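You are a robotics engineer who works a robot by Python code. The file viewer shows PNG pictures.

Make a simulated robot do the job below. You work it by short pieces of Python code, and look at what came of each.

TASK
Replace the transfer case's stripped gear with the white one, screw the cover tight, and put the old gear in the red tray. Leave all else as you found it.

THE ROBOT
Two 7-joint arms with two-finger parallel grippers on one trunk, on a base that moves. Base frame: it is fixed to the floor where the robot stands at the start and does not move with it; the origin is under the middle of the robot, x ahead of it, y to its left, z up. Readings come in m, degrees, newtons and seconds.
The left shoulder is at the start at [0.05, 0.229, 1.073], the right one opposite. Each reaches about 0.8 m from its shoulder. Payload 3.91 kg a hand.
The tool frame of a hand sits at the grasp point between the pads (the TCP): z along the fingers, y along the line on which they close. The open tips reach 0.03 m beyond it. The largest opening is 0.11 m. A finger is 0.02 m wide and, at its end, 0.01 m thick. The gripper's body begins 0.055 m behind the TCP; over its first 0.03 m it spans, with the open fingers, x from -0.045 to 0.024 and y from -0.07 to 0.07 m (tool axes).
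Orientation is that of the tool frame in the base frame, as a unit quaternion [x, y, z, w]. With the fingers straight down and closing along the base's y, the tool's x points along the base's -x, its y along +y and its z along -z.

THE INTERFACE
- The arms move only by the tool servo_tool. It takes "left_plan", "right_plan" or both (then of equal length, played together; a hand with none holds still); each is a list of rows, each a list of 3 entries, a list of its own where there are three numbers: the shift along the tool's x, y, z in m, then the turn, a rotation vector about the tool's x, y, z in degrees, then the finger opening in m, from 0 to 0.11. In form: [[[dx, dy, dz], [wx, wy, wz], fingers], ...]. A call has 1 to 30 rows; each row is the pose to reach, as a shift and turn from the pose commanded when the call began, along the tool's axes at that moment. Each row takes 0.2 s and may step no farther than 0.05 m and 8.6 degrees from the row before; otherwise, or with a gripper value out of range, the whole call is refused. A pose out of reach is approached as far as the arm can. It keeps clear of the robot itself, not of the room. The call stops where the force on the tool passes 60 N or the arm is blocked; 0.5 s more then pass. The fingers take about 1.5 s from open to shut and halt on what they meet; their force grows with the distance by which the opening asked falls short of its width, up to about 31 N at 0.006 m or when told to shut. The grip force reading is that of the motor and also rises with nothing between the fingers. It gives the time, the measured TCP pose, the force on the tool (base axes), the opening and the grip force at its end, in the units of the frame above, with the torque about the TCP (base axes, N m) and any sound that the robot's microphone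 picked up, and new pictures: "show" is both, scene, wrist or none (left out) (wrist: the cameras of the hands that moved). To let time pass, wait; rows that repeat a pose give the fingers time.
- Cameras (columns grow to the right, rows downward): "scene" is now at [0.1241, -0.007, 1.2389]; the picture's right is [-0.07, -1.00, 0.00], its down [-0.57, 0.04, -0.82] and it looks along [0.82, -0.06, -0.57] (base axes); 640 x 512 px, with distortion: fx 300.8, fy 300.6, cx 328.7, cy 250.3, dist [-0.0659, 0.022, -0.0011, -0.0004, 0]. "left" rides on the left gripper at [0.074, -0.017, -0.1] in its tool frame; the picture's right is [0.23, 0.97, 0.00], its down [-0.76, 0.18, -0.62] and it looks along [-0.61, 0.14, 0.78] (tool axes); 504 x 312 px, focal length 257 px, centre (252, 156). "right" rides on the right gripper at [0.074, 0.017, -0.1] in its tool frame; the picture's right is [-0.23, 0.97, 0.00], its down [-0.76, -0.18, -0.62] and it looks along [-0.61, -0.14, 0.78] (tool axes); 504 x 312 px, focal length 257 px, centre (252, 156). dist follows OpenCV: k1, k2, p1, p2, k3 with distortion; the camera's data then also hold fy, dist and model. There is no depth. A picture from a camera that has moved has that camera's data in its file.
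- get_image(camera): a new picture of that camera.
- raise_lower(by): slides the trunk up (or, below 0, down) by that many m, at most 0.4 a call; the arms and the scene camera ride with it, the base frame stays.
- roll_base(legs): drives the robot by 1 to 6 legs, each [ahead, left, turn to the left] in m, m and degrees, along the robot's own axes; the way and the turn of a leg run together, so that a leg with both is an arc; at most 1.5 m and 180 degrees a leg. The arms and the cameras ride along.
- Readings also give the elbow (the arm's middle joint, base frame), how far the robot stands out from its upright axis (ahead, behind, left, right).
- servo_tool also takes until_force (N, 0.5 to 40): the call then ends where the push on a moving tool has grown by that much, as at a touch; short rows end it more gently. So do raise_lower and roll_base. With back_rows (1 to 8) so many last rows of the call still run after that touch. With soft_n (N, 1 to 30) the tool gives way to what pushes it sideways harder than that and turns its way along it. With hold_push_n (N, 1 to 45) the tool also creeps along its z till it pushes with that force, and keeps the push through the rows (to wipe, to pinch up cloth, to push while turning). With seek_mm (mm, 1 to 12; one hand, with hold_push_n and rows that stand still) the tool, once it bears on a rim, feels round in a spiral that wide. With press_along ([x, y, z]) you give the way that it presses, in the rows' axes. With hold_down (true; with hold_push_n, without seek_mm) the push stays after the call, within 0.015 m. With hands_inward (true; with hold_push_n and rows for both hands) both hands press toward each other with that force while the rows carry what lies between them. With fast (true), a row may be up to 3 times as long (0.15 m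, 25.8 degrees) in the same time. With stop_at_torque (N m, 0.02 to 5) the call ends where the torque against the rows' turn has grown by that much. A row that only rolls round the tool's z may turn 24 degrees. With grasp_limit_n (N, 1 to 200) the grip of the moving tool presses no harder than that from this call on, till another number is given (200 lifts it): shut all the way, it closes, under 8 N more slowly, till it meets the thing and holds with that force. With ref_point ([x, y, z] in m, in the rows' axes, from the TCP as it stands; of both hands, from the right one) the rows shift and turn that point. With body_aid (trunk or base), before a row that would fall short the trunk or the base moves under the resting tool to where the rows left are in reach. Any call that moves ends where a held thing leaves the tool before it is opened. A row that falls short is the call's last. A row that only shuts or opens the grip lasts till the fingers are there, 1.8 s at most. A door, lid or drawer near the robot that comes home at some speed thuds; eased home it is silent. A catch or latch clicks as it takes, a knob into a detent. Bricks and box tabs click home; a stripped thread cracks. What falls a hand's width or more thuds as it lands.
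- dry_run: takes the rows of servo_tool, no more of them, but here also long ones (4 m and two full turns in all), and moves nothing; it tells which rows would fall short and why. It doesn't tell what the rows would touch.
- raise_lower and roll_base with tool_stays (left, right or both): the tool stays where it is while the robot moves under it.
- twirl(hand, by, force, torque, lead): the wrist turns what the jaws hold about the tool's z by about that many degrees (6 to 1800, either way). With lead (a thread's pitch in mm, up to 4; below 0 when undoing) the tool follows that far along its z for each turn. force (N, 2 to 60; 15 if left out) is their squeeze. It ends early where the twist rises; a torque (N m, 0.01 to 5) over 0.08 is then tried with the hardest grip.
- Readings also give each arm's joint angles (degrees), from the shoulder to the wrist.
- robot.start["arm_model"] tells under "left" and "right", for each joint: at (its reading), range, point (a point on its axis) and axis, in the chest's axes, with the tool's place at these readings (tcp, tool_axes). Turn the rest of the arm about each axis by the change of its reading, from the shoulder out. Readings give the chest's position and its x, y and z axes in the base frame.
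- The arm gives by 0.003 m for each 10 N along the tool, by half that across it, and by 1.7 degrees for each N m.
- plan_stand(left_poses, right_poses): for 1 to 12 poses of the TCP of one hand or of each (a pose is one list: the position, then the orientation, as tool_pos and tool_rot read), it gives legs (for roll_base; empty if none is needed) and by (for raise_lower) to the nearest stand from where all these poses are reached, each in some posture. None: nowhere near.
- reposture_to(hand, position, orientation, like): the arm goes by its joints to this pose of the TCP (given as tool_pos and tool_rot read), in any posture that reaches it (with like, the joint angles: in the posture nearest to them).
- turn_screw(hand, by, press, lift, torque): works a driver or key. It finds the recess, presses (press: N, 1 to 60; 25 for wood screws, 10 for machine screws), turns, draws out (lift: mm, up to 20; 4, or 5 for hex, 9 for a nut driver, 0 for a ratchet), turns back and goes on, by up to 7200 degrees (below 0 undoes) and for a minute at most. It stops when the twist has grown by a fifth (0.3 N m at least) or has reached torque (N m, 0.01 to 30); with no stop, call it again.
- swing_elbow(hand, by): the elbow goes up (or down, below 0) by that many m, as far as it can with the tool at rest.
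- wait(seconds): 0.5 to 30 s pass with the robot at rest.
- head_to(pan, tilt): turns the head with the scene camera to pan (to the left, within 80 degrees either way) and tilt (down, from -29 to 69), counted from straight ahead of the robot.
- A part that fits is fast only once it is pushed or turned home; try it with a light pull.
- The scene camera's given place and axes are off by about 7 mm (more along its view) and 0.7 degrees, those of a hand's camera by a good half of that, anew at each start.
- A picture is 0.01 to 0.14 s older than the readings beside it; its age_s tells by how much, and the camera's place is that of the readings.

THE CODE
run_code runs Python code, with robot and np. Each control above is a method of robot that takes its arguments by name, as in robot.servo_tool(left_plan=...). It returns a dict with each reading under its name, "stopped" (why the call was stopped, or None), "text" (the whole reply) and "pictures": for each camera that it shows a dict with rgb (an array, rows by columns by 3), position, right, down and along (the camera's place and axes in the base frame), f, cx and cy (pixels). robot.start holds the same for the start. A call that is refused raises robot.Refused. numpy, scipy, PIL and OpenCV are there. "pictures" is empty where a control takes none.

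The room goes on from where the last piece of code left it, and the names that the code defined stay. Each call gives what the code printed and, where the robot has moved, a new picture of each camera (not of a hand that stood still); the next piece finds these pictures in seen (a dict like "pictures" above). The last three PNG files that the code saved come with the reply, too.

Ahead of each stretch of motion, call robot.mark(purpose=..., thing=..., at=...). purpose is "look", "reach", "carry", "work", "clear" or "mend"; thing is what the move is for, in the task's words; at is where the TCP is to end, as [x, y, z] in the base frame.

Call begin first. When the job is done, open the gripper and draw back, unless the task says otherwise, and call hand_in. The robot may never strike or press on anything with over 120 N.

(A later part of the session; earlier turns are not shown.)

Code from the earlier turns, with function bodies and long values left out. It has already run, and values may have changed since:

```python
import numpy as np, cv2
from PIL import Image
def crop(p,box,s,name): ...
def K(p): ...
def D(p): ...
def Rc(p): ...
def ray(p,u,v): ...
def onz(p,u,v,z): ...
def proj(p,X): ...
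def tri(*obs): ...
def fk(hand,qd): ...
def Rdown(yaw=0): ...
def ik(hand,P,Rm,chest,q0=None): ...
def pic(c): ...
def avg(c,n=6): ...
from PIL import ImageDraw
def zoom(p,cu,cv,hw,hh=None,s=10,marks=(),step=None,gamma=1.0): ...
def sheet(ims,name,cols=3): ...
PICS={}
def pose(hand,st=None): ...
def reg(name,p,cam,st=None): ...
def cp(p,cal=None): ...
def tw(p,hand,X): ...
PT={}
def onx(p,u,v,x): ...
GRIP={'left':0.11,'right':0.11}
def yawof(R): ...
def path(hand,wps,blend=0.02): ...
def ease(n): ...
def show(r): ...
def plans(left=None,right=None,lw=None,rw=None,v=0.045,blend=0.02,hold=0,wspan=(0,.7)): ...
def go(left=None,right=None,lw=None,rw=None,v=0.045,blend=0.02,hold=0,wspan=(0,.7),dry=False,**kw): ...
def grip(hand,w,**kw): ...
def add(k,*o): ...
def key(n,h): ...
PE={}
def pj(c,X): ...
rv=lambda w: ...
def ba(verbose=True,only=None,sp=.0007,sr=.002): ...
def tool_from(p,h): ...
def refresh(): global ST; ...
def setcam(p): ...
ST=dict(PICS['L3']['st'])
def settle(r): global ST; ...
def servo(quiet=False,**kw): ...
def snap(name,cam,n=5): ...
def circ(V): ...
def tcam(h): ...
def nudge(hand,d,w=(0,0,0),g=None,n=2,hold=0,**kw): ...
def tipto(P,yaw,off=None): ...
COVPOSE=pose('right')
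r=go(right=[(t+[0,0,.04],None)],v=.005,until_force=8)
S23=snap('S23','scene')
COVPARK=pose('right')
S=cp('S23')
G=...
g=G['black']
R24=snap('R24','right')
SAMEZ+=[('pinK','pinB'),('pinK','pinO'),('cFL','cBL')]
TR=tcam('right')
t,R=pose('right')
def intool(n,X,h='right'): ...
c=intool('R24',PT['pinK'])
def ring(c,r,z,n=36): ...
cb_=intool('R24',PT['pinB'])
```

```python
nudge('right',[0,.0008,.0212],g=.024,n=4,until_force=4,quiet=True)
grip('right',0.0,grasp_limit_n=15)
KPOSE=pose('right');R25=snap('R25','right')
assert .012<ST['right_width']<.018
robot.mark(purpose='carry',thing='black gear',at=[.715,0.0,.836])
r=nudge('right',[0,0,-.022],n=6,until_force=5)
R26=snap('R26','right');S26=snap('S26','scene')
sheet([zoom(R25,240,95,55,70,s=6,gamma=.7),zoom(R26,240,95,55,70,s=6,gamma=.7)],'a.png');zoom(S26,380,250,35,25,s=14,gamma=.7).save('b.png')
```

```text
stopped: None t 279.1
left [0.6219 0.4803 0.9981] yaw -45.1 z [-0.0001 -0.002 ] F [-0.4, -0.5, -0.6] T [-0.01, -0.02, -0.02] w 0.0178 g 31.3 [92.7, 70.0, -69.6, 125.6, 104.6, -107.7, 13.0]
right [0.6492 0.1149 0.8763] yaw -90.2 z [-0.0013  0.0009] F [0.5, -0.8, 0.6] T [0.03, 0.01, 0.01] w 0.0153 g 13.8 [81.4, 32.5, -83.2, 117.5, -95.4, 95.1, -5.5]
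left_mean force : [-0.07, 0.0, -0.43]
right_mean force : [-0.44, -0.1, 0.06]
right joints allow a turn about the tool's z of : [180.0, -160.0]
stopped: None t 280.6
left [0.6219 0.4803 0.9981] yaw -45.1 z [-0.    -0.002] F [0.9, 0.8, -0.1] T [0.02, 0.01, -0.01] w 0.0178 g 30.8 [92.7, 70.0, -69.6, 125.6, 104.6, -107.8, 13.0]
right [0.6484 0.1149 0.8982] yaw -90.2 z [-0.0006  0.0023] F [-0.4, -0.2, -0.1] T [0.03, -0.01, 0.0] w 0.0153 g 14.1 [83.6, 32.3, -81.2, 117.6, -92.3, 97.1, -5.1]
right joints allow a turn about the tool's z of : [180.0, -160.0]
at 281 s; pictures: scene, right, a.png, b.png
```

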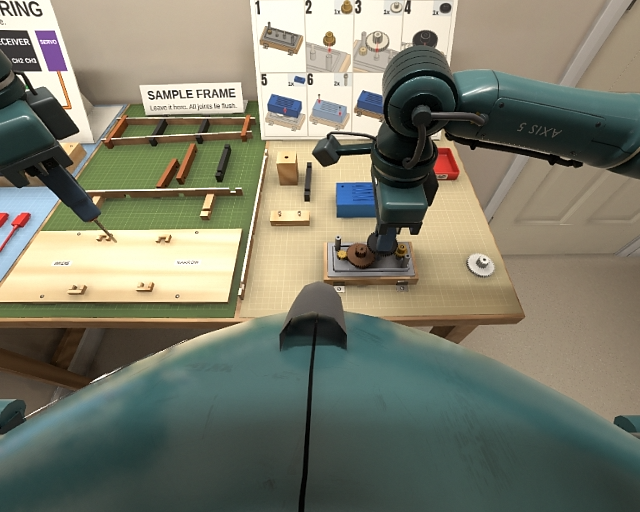

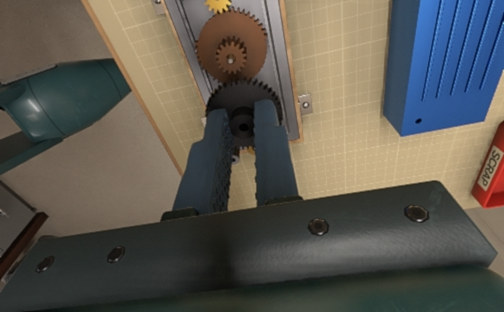

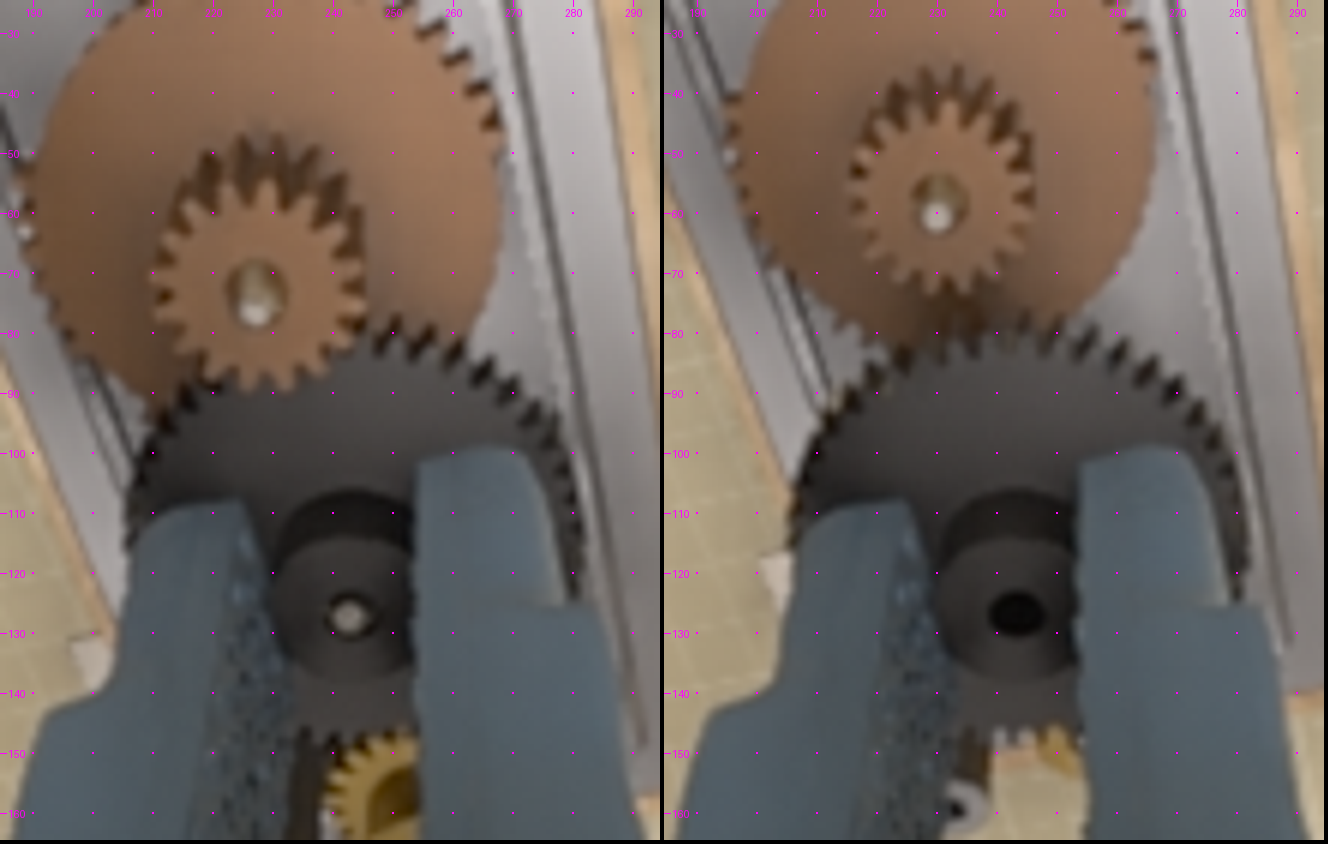

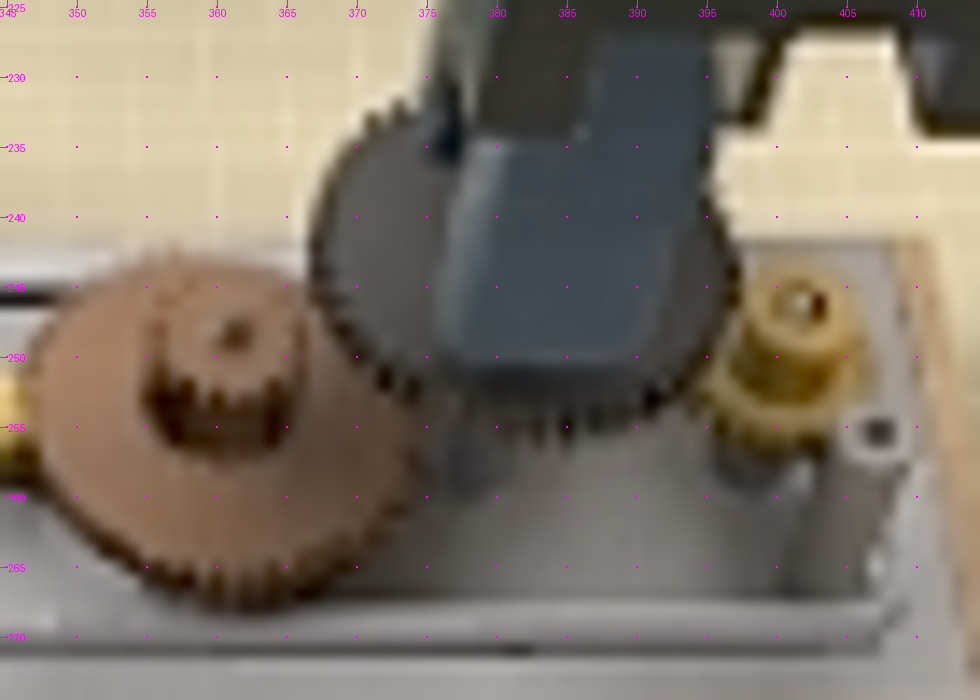

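```python
t,R=pose('right')
go(right=[(t+[0,0,.015],None),([.715,0.0,.905],None),([.715,0.0,.844],None)],v=.035,blend=.015,quiet=True)
r=nudge('right',[0,0,.014],n=7,until_force=2.5)
KPARK=pose('right');R27=snap('R27','right')
assert r['stopped']
robot.mark(purpose='clear',thing='black gear',at=(KPARK[0]+[0,0,.05]).tolist())
grip('right',0.028,quiet=True)
t,R=pose('right');g=PT['pinB']
robot.mark(purpose='reach',thing='stripped gear',at=[g[0],g[1],.89])
go(right=[(t+[0,0,.07],None),([g[0],g[1]-.005,.907],-90),([g[0],g[1],.889],-90)],blend=.015)
R28=snap('R28','right');S28=snap('S28','scene')
zoom(R28,240,100,60,70,s=8,gamma=.7).save('a.png')
```

```text
stopped: stopped in row 5 (right hand): the force on the tool changed by as much as was asked; the commanded pose now lies on the row's line, as far along as the tool got t 284.1
left [0.6218 0.4804 0.9981] yaw -45.1 z [-0.0002 -0.002 ] F [-0.3, -0.2, -0.3] T [0.03, 0.0, 0.01] w 0.0178 g 31.3 [92.7, 70.0, -69.6, 125.6, 104.6, -107.8, 13.0]
right [0.717  0.0009 0.8378] yaw -90.1 z [0.0002 0.0005] F [-0.1, -0.4, 0.5] T [0.02, -0.04, 0.0] w 0.0153 g 13.9 [77.7, 48.1, -84.0, 108.1, -98.7, 89.5, -30.2]
right joints allow a turn about the tool's z of : [200.0, -140.0]
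stopped in row 5 (right hand) : the force on the tool changed by as much as was asked; the commanded pose now lies on the row's line, as far along as the tool got
stopped: None t 286.7
left [0.622  0.4802 0.9981] yaw -45.1 z [ 0.0009 -0.0024] F [0.6, 0.3, -0.1] T [-0.01, 0.02, 0.01] w 0.0178 g 31.2 [92.7, 69.9, -69.6, 125.6, 104.6, -107.8, 13.0]
right [0.6482 0.146  0.8887] yaw -90.1 z [0.0002 0.0001] F [0.1, 0.1, 0.3] T [-0.02, 0.02, -0.01] w 0.028 g 0.1 [82.7, 26.5, -82.2, 114.5, -94.1, 96.8, -2.5]
right joints allow a turn about the tool's z of : [170.0, -170.0]
at 287 s; pictures: scene, right, a.png
```

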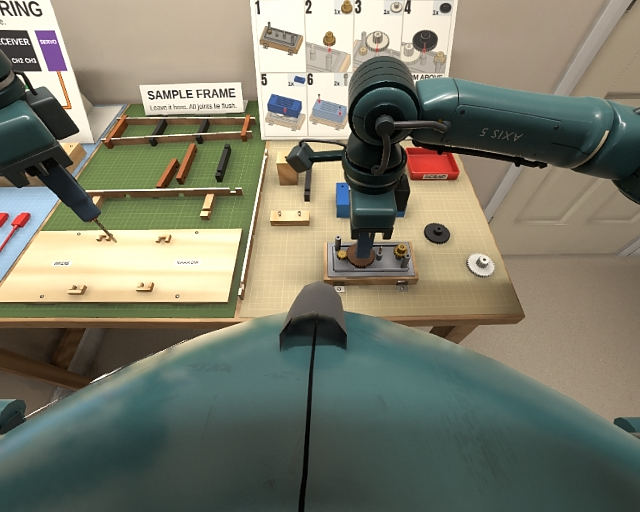

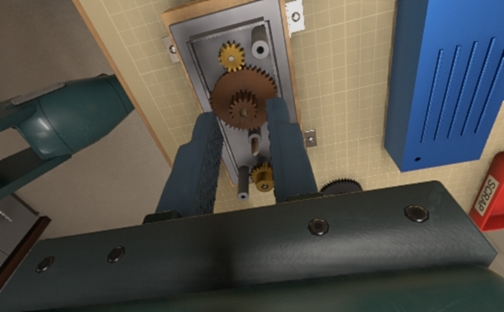

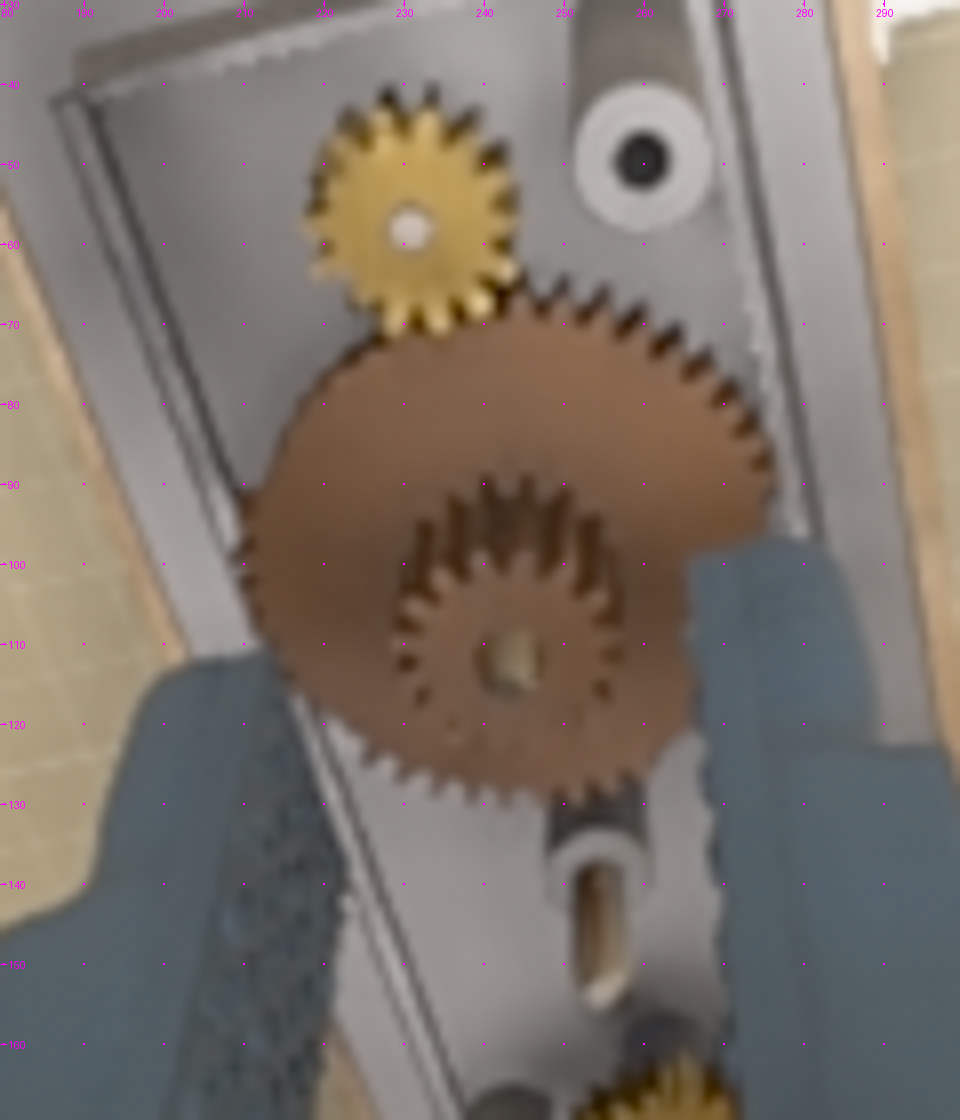

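```python
a=tri((cp('S2'),411,170),(cp('R2'),224.5,160));b=tri((cp('S2'),450,145.3),(cp('R2'),186,202));print(a,b);TRAY=(a[0]+b[0])/2;print(TRAY)
e=onz(TR,243.3,112,.0395)
nudge('right',[e[0],e[1],.020],n=4,until_force=4,quiet=True)
grip('right',0.0,grasp_limit_n=15)
BPOSE=pose('right');R29=snap('R29','right')
assert .014<ST['right_width']<.02
robot.mark(purpose='carry',thing='stripped gear',at=[TRAY[0],TRAY[1],.842])
r=nudge('right',[0,0,-.032],n=8,until_force=5)
R30=snap('R30','right');S30=snap('S30','scene')
sheet([zoom(R29,240,95,55,70,s=6,gamma=.7),zoom(R30,240,95,55,70,s=6,gamma=.7)],'a.png')
t,R=pose('right');A=dict(right=[(t+[0,0,.02],None),([TRAY[0]-.01,TRAY[1]+.005,.92],None),([TRAY[0],TRAY[1],.852],None)],v=.04,blend=.015);go(**A,dry=True)
```

```text
(array([0.8594, 0.0279, 0.8186]), [array([-0.1, -0. ]), array([-0.1,  0. ])]) (array([ 0.936 , -0.0688,  0.823 ]), [array([-0.5,  0.1]), array([-0.5,  0.2])])
[ 0.8977 -0.0205  0.8208]
stopped: None t 289.2
left [0.6219 0.4803 0.9981] yaw -45.1 z [-0.0001 -0.002 ] F [-0.1, 0.4, -1.2] T [-0.01, -0.01, -0.01] w 0.0178 g 31.0 [92.7, 69.9, -69.6, 125.6, 104.6, -107.8, 13.0]
right [0.6495 0.1444 0.8686] yaw -90.1 z [-0.0005  0.0006] F [0.8, 0.4, 0.4] T [0.01, 0.02, 0.01] w 0.0144 g 15.3 [81.6, 26.9, -84.9, 114.4, -96.3, 94.2, -2.9]
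left_mean force : [0.15, 0.07, -0.48]
right_mean force : [0.11, -0.33, 0.06]
right joints allow a turn about the tool's z of : [180.0, -170.0]
stopped: None t 291.1
left [0.6219 0.4803 0.9981] yaw -45.1 z [-0.    -0.002] F [0.3, 0.2, -1.4] T [0.01, 0.02, 0.03] w 0.0178 g 31.0 [92.7, 69.9, -69.6, 125.6, 104.6, -107.8, 13.0]
right [0.6498 0.1455 0.9006] yaw -90.1 z [-0.0004  0.0006] F [0.4, 0.6, -0.8] T [0.03, -0.01, 0.03] w 0.0144 g 14.6 [84.5, 26.7, -82.0, 114.6, -92.2, 96.9, -2.4]
right joints allow a turn about the tool's z of : [170.0, -170.0]
every row is in reach
at 291 s; pictures: scene, right, a.png
```

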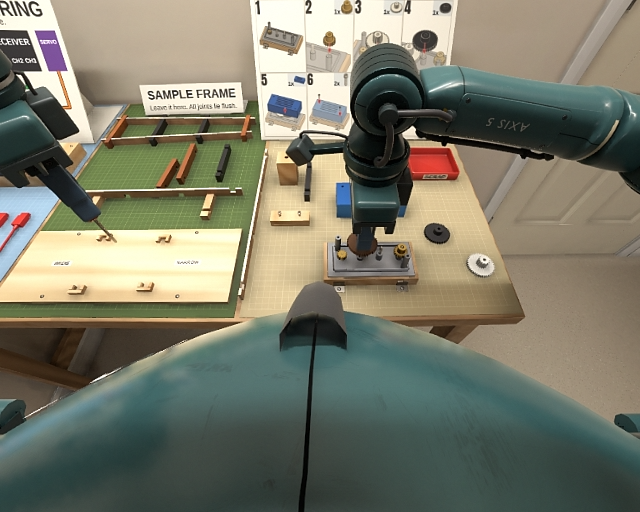

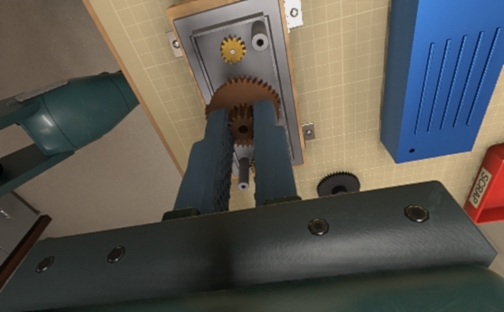

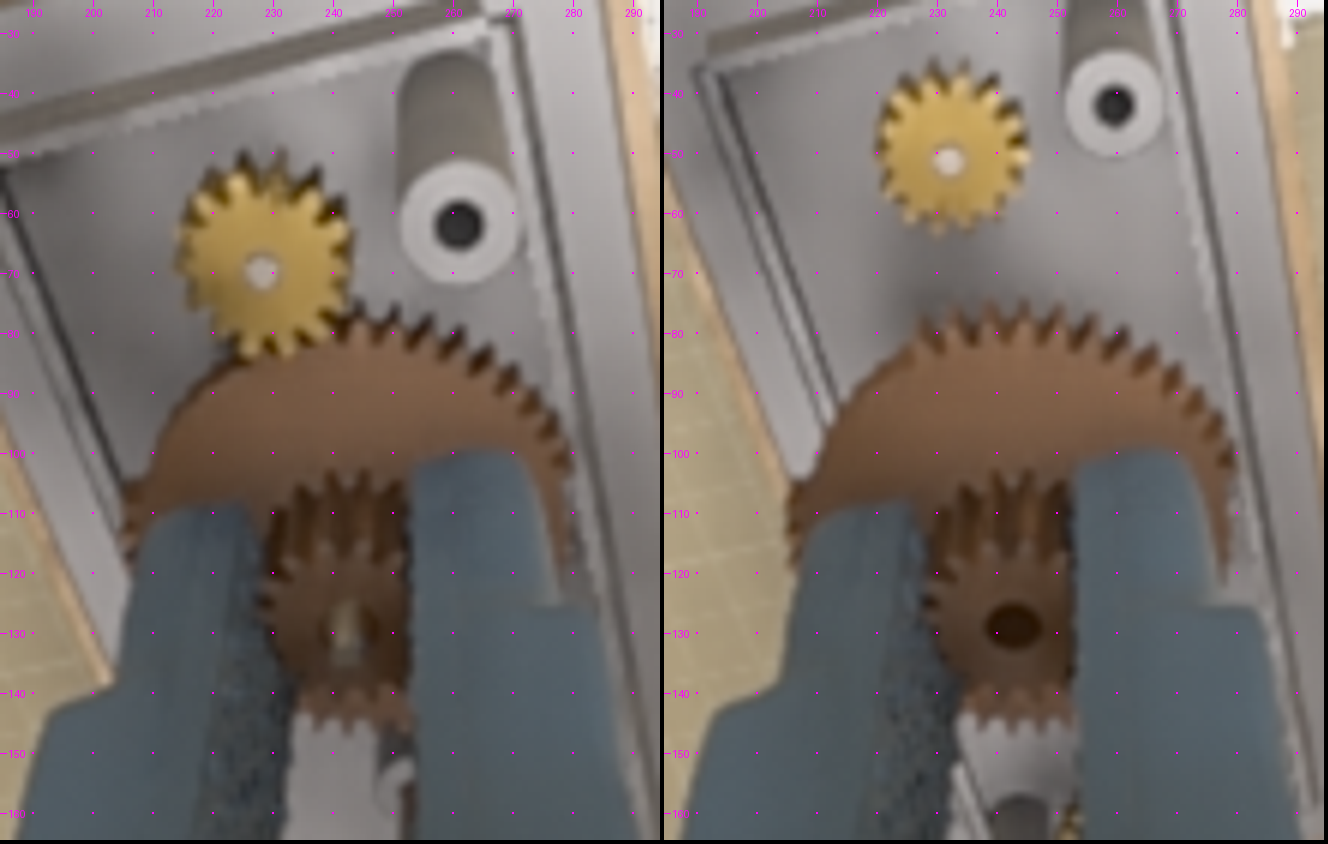

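```python
go(**A,quiet=True)
r=nudge('right',[0,0,.018],n=8,until_force=2.5)
R31=snap('R31','right')
assert r['stopped'] and ST['right_tool_pos'][2]<.847
robot.mark(purpose='clear',thing='stripped gear',at=[TRAY[0],TRAY[1],.885])
grip('right',0.028,quiet=True)
t,R=pose('right');g=PT['wg']
robot.mark(purpose='reach',thing='white gear',at=[g[0],g[1],.86])
go(right=[(t+[0,0,.045],None),([g[0]+.005,g[1],.88],-90),([g[0],g[1],.859],-90)],blend=.015)
R32=snap('R32','right',10);S32=snap('S32','scene')
zoom(R32,243,100,50,45,s=10).save('a.png');zoom(S32,432,162,35,25,s=10).save('b.png')
```

```text
stopped: stopped in row 7 (right hand): the force on the tool changed by as much as was asked; the commanded pose now lies on the row's line, as far along as the tool got t 295.8
left [0.6219 0.4804 0.9981] yaw -45.1 z [-0.0001 -0.002 ] F [0.4, 0.5, -0.8] T [-0.02, 0.0, -0.02] w 0.0178 g 31.3 [92.7, 70.0, -69.6, 125.6, 104.6, -107.8, 13.0]
right [ 0.8962 -0.0202  0.8423] yaw -90.1 z [0.0002 0.0001] F [-0.1, 0.7, 0.4] T [0.01, -0.02, -0.02] w 0.0144 g 15.0 [82.4, 23.9, -82.9, 51.0, -97.8, 88.7, -63.1]
right joints allow a turn about the tool's z of : [240.0, -100.0]
stopped in row 7 (right hand) : the force on the tool changed by as much as was asked; the commanded pose now lies on the row's line, as far along as the tool got
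stopped: None t 298.9
left [0.622  0.4804 0.9981] yaw -45.1 z [-0.0001 -0.0019] F [0.1, -0.8, 0.1] T [0.0, 0.02, 0.04] w 0.0178 g 31.1 [92.7, 70.0, -69.6, 125.6, 104.6, -107.8, 13.0]
right [ 0.6474 -0.0587  0.8586] yaw -90.1 z [-0.0003  0.0009] F [0.0, 0.0, 0.3] T [0.0, 0.0, 0.0] w 0.0285 g 0.1 [76.1, 65.5, -80.3, 124.5, -96.3, 90.8, -31.3]
right joints allow a turn about the tool's z of : [200.0, -140.0]
at 299 s; pictures: scene, right, a.png, b.png
```

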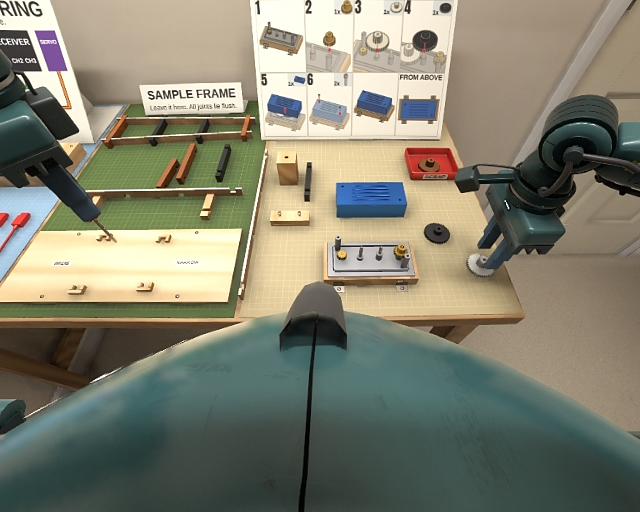

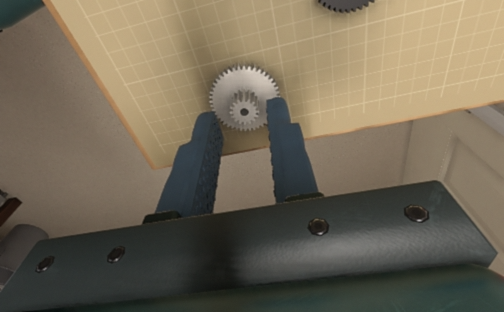

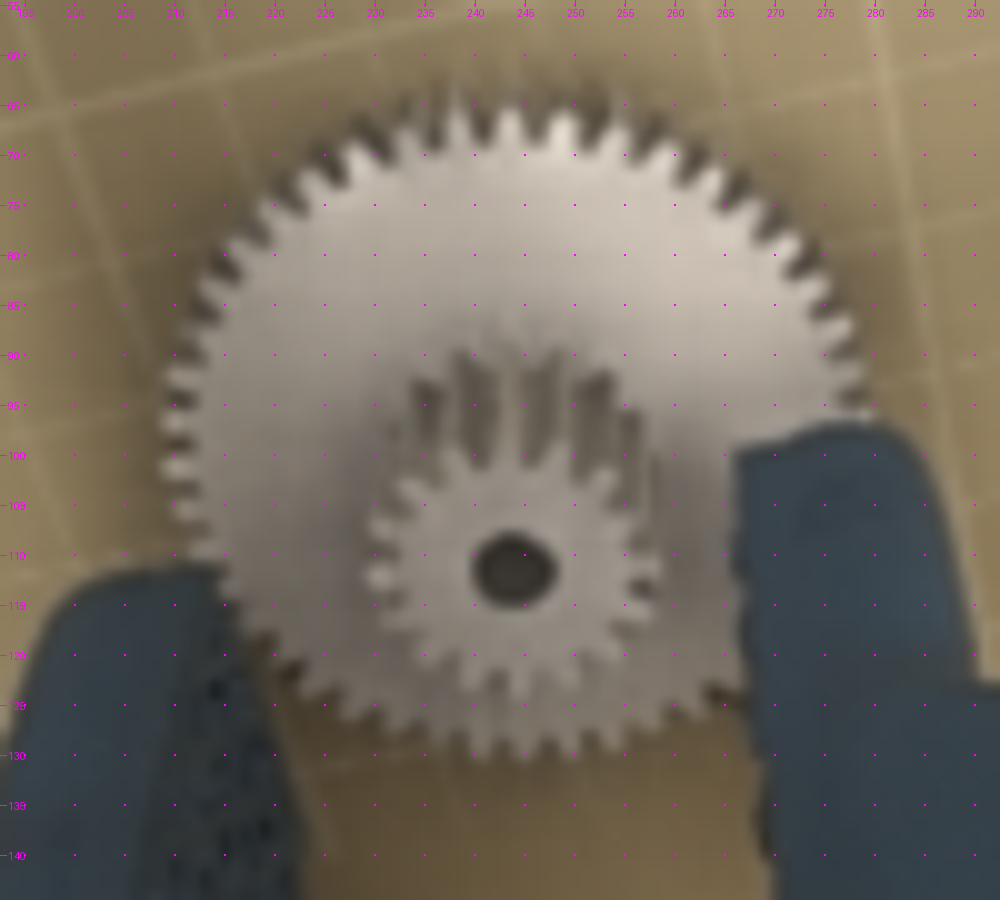

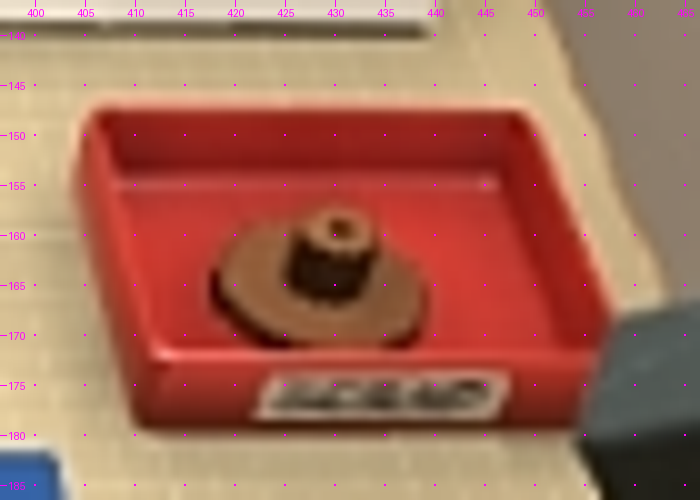

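```python
def polar(p,c,z,r0,r1,a0=-180,a1=180,k=4,nr=60):
    A_=np.radians(np.arange(a0,a1,1/k));Rr=np.linspace(r1,r0,nr);aa,rr=np.meshgrid(A_,Rr)
    X=np.stack([c[0]+rr*np.cos(aa),c[1]+rr*np.sin(aa),np.full_like(aa,z)],-1).reshape(-1,3)
    uv=proj(TR,X).reshape(nr,-1,2).astype(np.float32);return cv2.remap(np.asarray(p['rgb'],np.float32),uv[...,0],uv[...,1],cv2.INTER_CUBIC),np.degrees(A_)
def strip(p,c,z,r0,r1,lab,a0=-100,a1=100,k=7,gamma=.7):
    im,A_=polar(p,c,z,r0,r1,a0,a1,k,90);im=Image.fromarray((255*(np.clip(im,0,255)/255)**gamma).astype(np.uint8));d=ImageDraw.Draw(im)
    for a in range(a0,a1,10): X=(a-a0)*k;d.line([X,78,X,90],fill=(0,255,0));d.text((X+2,78),str(a),fill=(0,255,0))
    d.text((2,2),lab,fill=(255,0,255));return im
def phase(p,c,z,r0,r1,N,a0,a1,w=(1,1,1)):
    im,A_=polar(p,c,z,r0,r1,a0,a1);s=(im@np.array(w,float)).mean(0);s=s-np.polyval(np.polyfit(A_,s,3),A_);W=np.hanning(len(s))
    F=lambda n:(s*W*np.exp(1j*n*np.radians(A_))).sum()/W.sum();ns=np.arange(N*.7,N*1.3,.1)
    return round(float(np.degrees(np.angle(F(N)))/N),2),round(float(abs(F(N))),1),round(float(ns[np.argmax([abs(F(n)) for n in ns])]),1)
cw=onz(TR,243.9,111.5,.0395);cb_=onz(TR,243.3,112,.0395);cm=onz(TR,230.7,58,.053);print(cw,cb_,cm)
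sheet([strip(R32,cw,.0545,.018,.026,'white wheel'),strip(R28,cb_,.0545,.018,.026,'brown wheel'),strip(R32,cw,.0395,.005,.011,'white pinion'),strip(R28,cb_,.0395,.005,.011,'brown pinion'),strip(R28,cm,.054,.005,.011,'motor',80,280)],'a.png',1)
print('white',phase(R32,cw,.0545,.021,.0225,44,-70,90,(0,0,1)),phase(R32,cw,.0395,.007,.0085,16,-180,180))
print('brown',phase(R28,cb_,.0545,.021,.0225,44,15,80,(1,0,0)),phase(R28,cb_,.0395,.007,.0085,16,-120,120))
c24=onz(TR,232.1,58,.0475);print(c24,phase(R24,c24,.0475,.007,.0085,16,-120,120),phase(R24,c24,.0625,.021,.0225,44,15,80,(1,0,-1)))
print('motor',phase(R28,cm,.054,.007,.0085,16,-150,150,(1,1,-2)))
cm2=onz(TR,232,51.3,.065);print(cm2,phase(R30,cm2,.066,.007,.0085,16,0,360,(1,1,-2)))
```

```text
[0.     0.0002 0.0395] [-0.0002 -0.0003  0.0395] [ 0.0285 -0.0008  0.053 ]
white (-3.6, 19.8, 42.9) (10.68, 30.2, 15.9)
brown (-0.17, 14.1, 43.5) (-0.88, 26.9, 16.1)
[0.0299 0.0007 0.0475] (-0.38, 39.7, 15.7) (-0.34, 5.2, 43.9)
motor (4.33, 2.3, 13.9)
[ 0.0286 -0.0007  0.065 ] (8.72, 1.0, 14.1)
at 299 s; pictures: a.png
```

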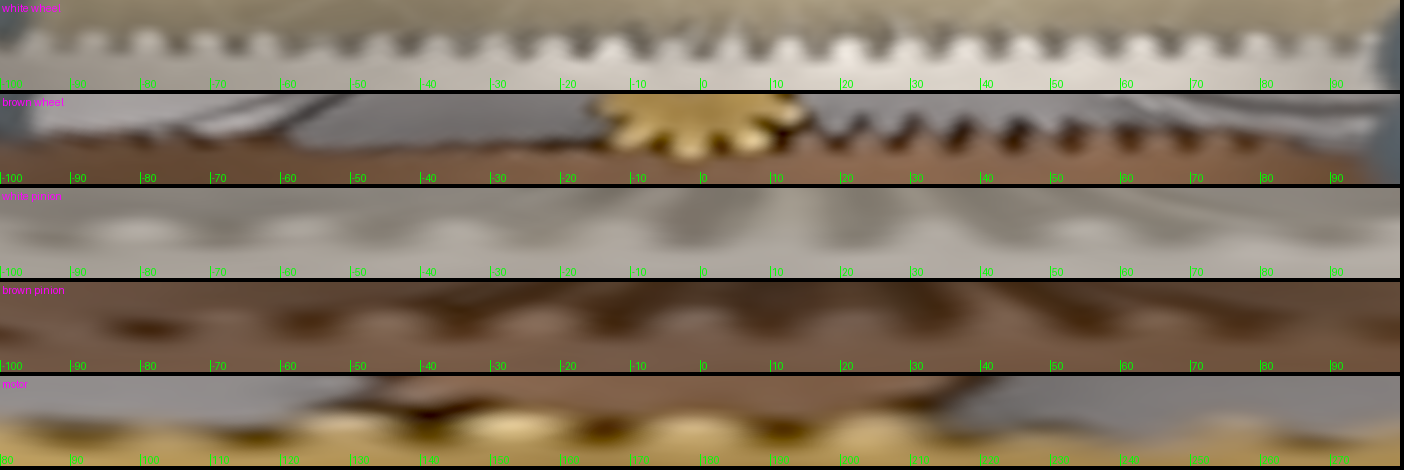

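```python
ck=onz(TR,243.1,126.8,.023);print(ck);c30=onz(TR,242.7,128.8,.0195);print(c30)
c26=onz(TR,230.6,57.7,.0485)
sheet([strip(R26,ck,.033,.018,.026,'black held'),strip(R25,ck,.033,.018,.026,'black seated'),strip(R30,c30,.0345,.018,.026,'brown held'),strip(R26,c26,.0485,.005,.011,'brown pinion',80,280),strip(R30,cm2,.066,.004,.010,'motor',80,280)],'a.png',1)
print('black',phase(R26,ck,.033,.021,.0225,44,-70,80),'brown',phase(R30,c30,.0345,.021,.0222,43,-12,70,(1,0,-1)),'motor',phase(R30,cm2,.066,.0063,.0077,14,0,360,(1,1,-2)),'white',phase(R32,cw,.0545,.021,.0225,43,-70,90,(0,0,1)))
```

```text
[-0.0004 -0.      0.023 ]
[0.0005 0.0001 0.0195]
black (-0.29, 15.0, 43.6) brown (-0.76, 2.6, 42.6) motor (-0.7, 9.5, 14.0) white (-3.99, 23.0, 42.9)
at 299 s; pictures: a.png
```

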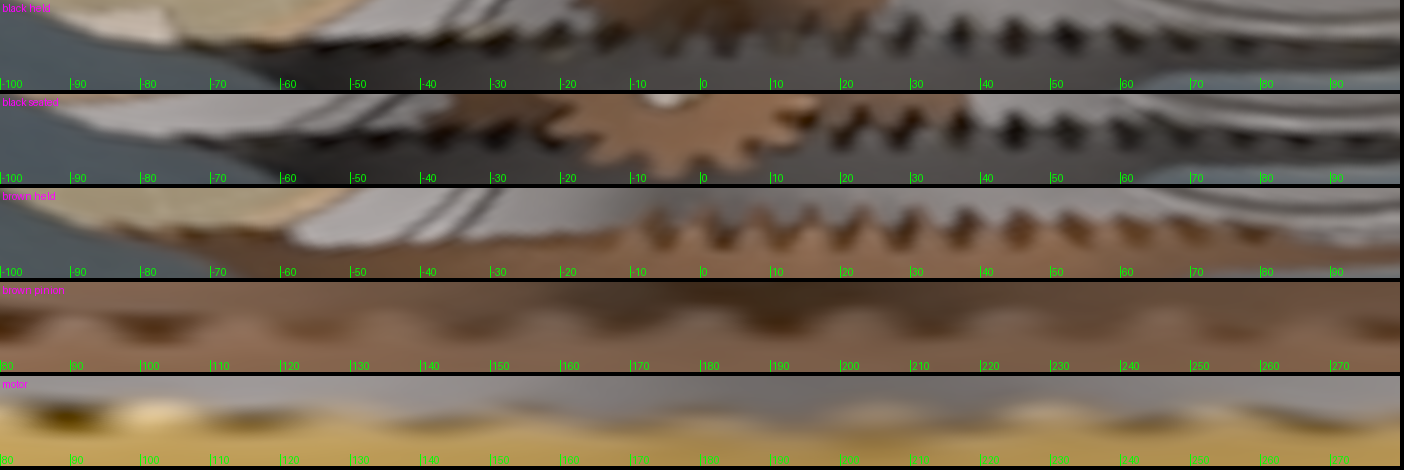

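```python
nudge('right',[-.0002,.0002,.020],n=4,until_force=4,quiet=True)
grip('right',0.0,grasp_limit_n=15)
assert .013<ST['right_width']<.02
t,R=pose('right');g=BPOSE[0]
robot.mark(purpose='carry',thing='white gear',at=[.6492,.145,.8686])
go(right=[(t+[0,0,.072],None),([.6492,.14,.912],-90.1),([.6492,.145,.897],-90.1)],v=.035,blend=.015)
R33=snap('R33','right');S33=snap('S33','scene')
sheet([zoom(R30,245,90,45,60,s=7,gamma=.8),zoom(R33,245,90,45,60,s=7,gamma=.8)],'a.png');zoom(S33,365,250,35,25,s=14,gamma=.8).save('b.png')
def blob(p,u,v,r,dark=True):
    a=np.asarray(p['rgb'],float).min(2) if not dark else np.asarray(p['rgb'],float).mean(2)
    for i in range(6):
        yy,xx=np.mgrid[int(v)-r-2:int(v)+r+4,int(u)-r-2:int(u)+r+4];m=np.hypot(xx-u,yy-v)<=r;w=a[yy,xx]*(-1 if dark else 1)
        lo,hi=np.percentile(w[m],[15,95]);w=np.clip((w-lo)/(hi-lo)-.3,0,.5)*m;u,v=(w*xx).sum()/w.sum(),(w*yy).sum()/w.sum()
    return np.round([u,v],2)
for n,p,a,b in(('29',R29,(261,62),(228,70)),('30',R30,(259.5,42),(232,51.3)),('33',R33,(259.7,44),(231.5,53.5))): print(n,blob(p,*a,6),blob(p,*b,5,False),blob(p,242.7,128.8,7))
```

```text
stopped: None t 301.4
left [0.6219 0.4803 0.9981] yaw -45.1 z [-0.0001 -0.002 ] F [0.5, -0.3, -0.4] T [0.03, 0.0, -0.01] w 0.0178 g 31.1 [92.7, 70.0, -69.6, 125.6, 104.6, -107.8, 13.0]
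right [ 0.6488 -0.0603  0.8398] yaw -89.7 z [-0.0007 -0.0001] F [0.5, -0.3, 0.3] T [0.01, 0.0, 0.02] w 0.014 g 15.3 [73.8, 65.2, -81.5, 123.7, -99.0, 88.5, -32.1]
left_mean force : [-0.13, 0.1, -0.59]
right_mean force : [-0.02, -0.03, 0.26]
right joints allow a turn about the tool's z of : [200.0, -140.0]
stopped: None t 303.8
left [0.622  0.4802 0.9981] yaw -45.1 z [ 0.0009 -0.0024] F [-0.2, -1.0, -0.2] T [0.02, -0.02, 0.0] w 0.0178 g 30.6 [92.8, 69.9, -69.5, 125.5, 104.8, -107.9, 13.0]
right [0.6487 0.1465 0.895 ] yaw -90.2 z [-0.0032 -0.0038] F [-0.5, -0.1, -0.3] T [0.01, 0.02, 0.02] w 0.014 g 15.1 [84.3, 26.3, -82.5, 114.1, -92.5, 96.8, -2.3]
right joints allow a turn about the tool's z of : [170.0, -170.0]
29 [261.09  62.17] [228.3   69.95] [248.79 130.63]
30 [259.59  42.21] [232.04  51.43] [243.24 129.01]
33 [259.47  46.64] [231.44  55.34] [242.81 127.76]
at 304 s; pictures: scene, right, a.png, b.png
```

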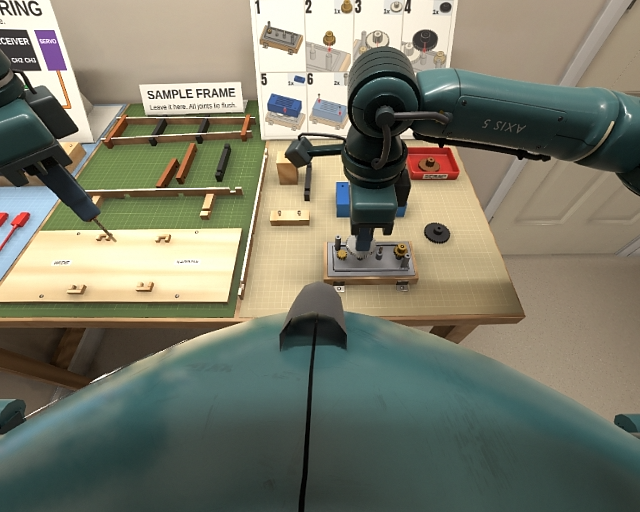

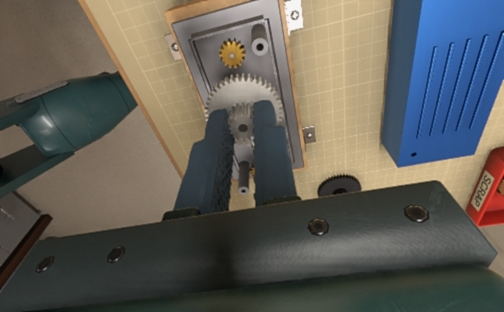

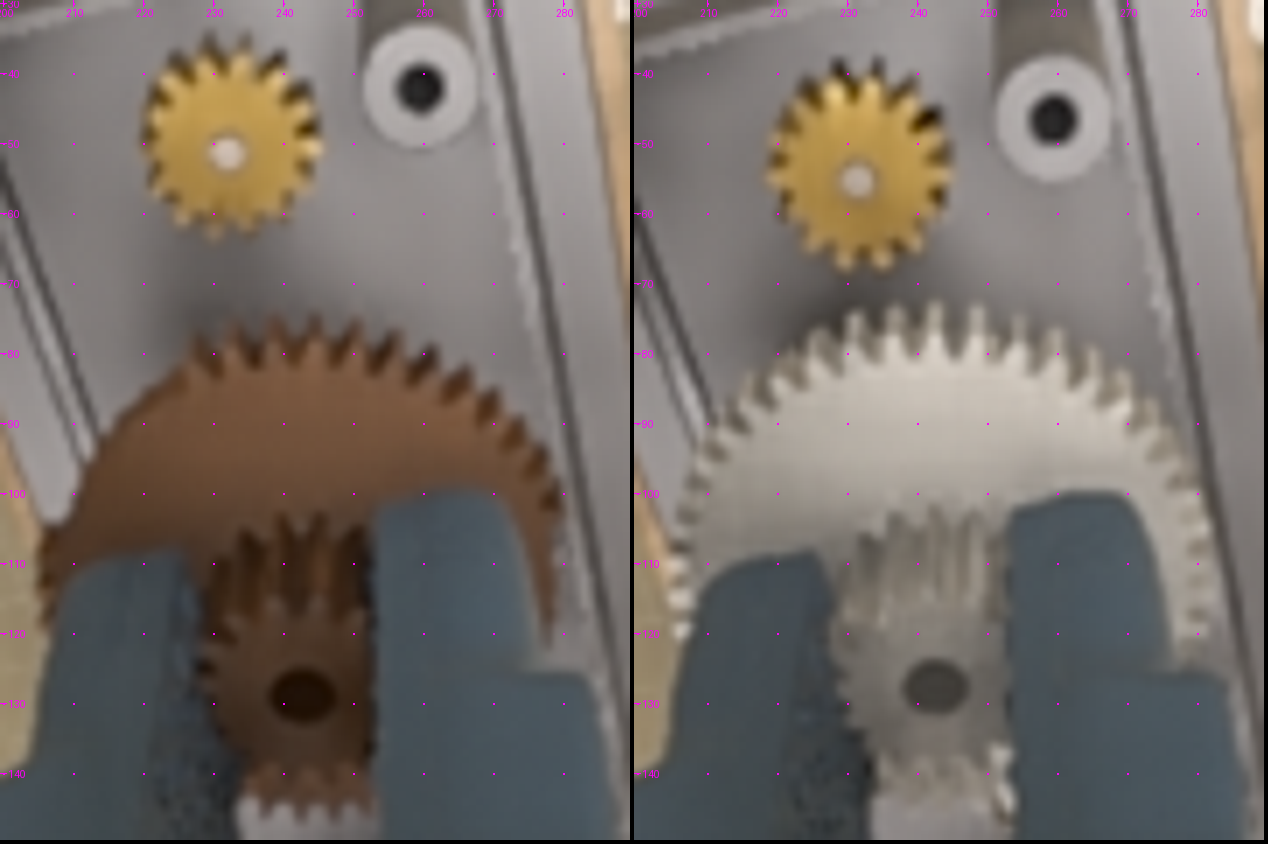

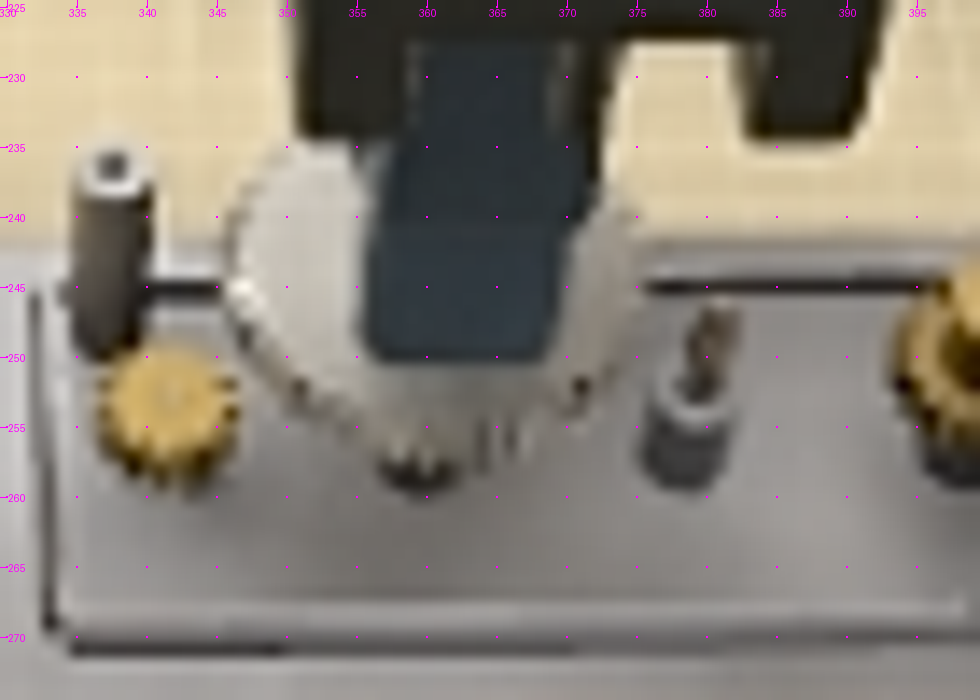

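```python
def cpe(n):
    p=cp(n);h=p['cam'];d=PE.get(key(n,h),np.zeros(6));t=pose(h,p['st'])[0];Q=rv(d[3:]);p['position']=t+d[:3]+Q@(p['position']-t);p['right'],p['down'],p['along']=(Q@Rc(p)).T;return p
ims=[]
for n,a,b in(('R28',(259.7,49.5),(230.7,58)),('R29',(261,62),(228,70)),('R30',(259.5,42),(232,51.3)),('R33',(259.5,46.6),(231.5,55.3))):
    p=PICS[n];add('post1',(n,*blob(p,*a,6)));add('pinM',(n,*blob(p,*b,5,False)))
    for k,r_,dk in(('post2',3,True),('bBR',3,False)):
        if n=='R29' and k=='post2':continue
        uv=proj(cp(n),PT[k])[0];m=blob(p,*uv,r_,dk);ims.append(zoom(p,*uv,10,s=12,marks=[m]))
        if k=='post2':add(k,(n,*m))
add('hubB',('R28',243.3,112),('R29',242.9,128.9));add('post1',('S23',337.6,236.7))
sheet(ims,'a.png',4);SAMEZ+=[('post1','post2')]
ba(only=['post1','post2','pinM','pinB','hubB','pinK']);TR=tcam('right')
for n in('R29','R30','R33'):print(n,intool(n,PT['pinB'])*1000,intool(n,PT['hubB'])*1000)
for z in(.0195,.0205,.0215):print(onz(TR,242.6,127.7,z)*1000)
```

```text
T R2 right [0.0096 0.0559 0.03  ] [-0.1359 -1.0416]
scene [ 3.94   -0.4345 -9.1028] [ 0.0774 -0.0073  0.1866]
left [-2.199   0.3708 -8.6278] [-0.4826  0.0005  0.1657]
right [ 4.4787 -1.4507  0.1787] [-0.2711  0.2334 -0.0522]
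g [-0.0004  0.0008  0.    ] cost 31.790980902336347
 pe L2 [ 0.2 -0.5 -0.2] [-0.   -0.03 -0.04]
 pe L3 [-0.4  0.   0.1] [-0.04  0.04  0.24]
 pe L5 [-0.2 -0.3  0.1] [-0.02 -0.02 -0.08]
 pe L8 [ 0.  -0.2  0.1] [-0.01 -0.01 -0.02]
 pe L9 [-0.8  0.3 -0. ] [-0.01  0.06  0.03]
 pe R10 [ 1.2  0.3 -0.6] [0.01 0.03 0.02]
 pe R12 [-0.4 -0.5 -0.1] [ 0.03 -0.01 -0.02]
 pe R13 [-0.1  0.3 -0.1] [ 0.   -0.    0.01]
 pe R2 [0.4 0.5 0.3] [ 0.05 -0.03 -0.07]
 pe R24 [ 0.4  0.7 -0.4] [ 0.02 -0.01 -0.  ]
 pe R28 [ 0.9 -0.2  0.3] [-0.02 -0.    0.  ]
 pe R29 [-0.6  0.6  0.1] [-0.    0.01 -0.01]
 pe R3 [ 0.1 -0.2  0.4] [ 0.01 -0.01 -0.01]
 pe R30 [-0.9 -0.2 -0.6] [0.02 0.   0.02]
 pe R33 [ 0.5 -0.2  0.2] [-0.01 -0.01  0.  ]
post1 [0.6664 0.1806 0.8553]
post2 [0.6313 0.0784 0.8552]
pinM [0.6487 0.1749 0.8386]
pinB [0.6488 0.145  0.8533]
hubB [0.6489 0.1452 0.8489]
pinK [0.6489 0.1153 0.8534]
R29 [-0.0634 -0.1065 15.3884] [ 0.1486 -0.0514 19.8631]
R30 [-0.3255 -0.1239 46.6026] [-0.1153 -0.0692 51.0774]
R33 [-1.0875 -0.3307 41.8724] [-0.8547 -0.2652 46.346 ]
[ 1.2103  0.1979 19.5   ]
[ 0.5986  0.0148 20.5   ]
[-0.0132 -0.1684 21.5   ]
at 304 s; pictures: a.png
```

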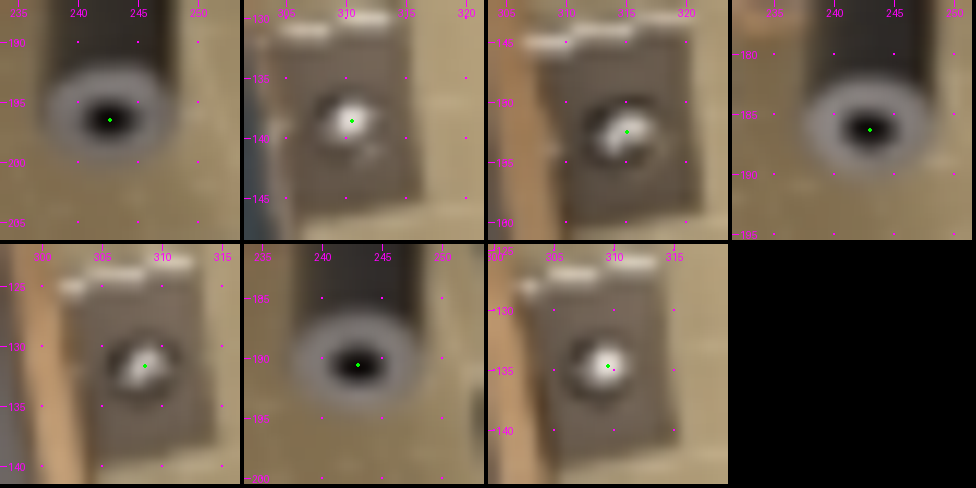

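```python
def insert(dx,dy,dz,n=10,f=3,w=(0,0,0),hand='right',pre=2):
    g=GRIP[hand];rows=[[[dx,dy,0.0],list(w),g]]*1+[[[dx,dy,.0005],list(w),g]]*(pre-1)+[[[dx,dy,.0005+(dz-.0005)*k/n],list(w),g] for k in range(1,n+1)]
    return servo(**{hand+'_plan':rows},until_force=f)
r=insert(-.0017,-.0003,.029,n=13)
R34=snap('R34','right');S34=snap('S34','scene')
sheet([zoom(R29,245,100,45,60,s=7,gamma=.8),zoom(R34,245,100,45,60,s=7,gamma=.8)],'a.png')
print(blob(R34,*proj(cp('R34'),PT['post1'])[0],6),blob(R34,242.7,127.7,6))
```

```text
stopped: stopped in row 15 (right hand): the force on the tool changed by as much as was asked; the commanded pose now lies on the row's line, as far along as the tool got t 307.6
left [0.6218 0.4804 0.9981] yaw -45.1 z [-0.0002 -0.002 ] F [0.0, -0.4, -0.5] T [-0.04, -0.02, 0.0] w 0.0178 g 30.7 [92.8, 69.9, -69.5, 125.5, 104.8, -107.9, 13.0]
right [0.6497 0.1451 0.8693] yaw -90.2 z [-0.0021 -0.004 ] F [-0.8, -0.6, 0.9] T [0.02, 0.03, 0.0] w 0.014 g 14.8 [81.7, 26.8, -84.7, 114.3, -96.0, 94.6, -2.8]
right joints allow a turn about the tool's z of : [180.0, -170.0]
stopped in row 15 (right hand) : the force on the tool changed by as much as was asked; the commanded pose now lies on the row's line, as far along as the tool got
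[260.76  61.07] [243.53 131.23]
at 308 s; pictures: scene, right, a.png
```

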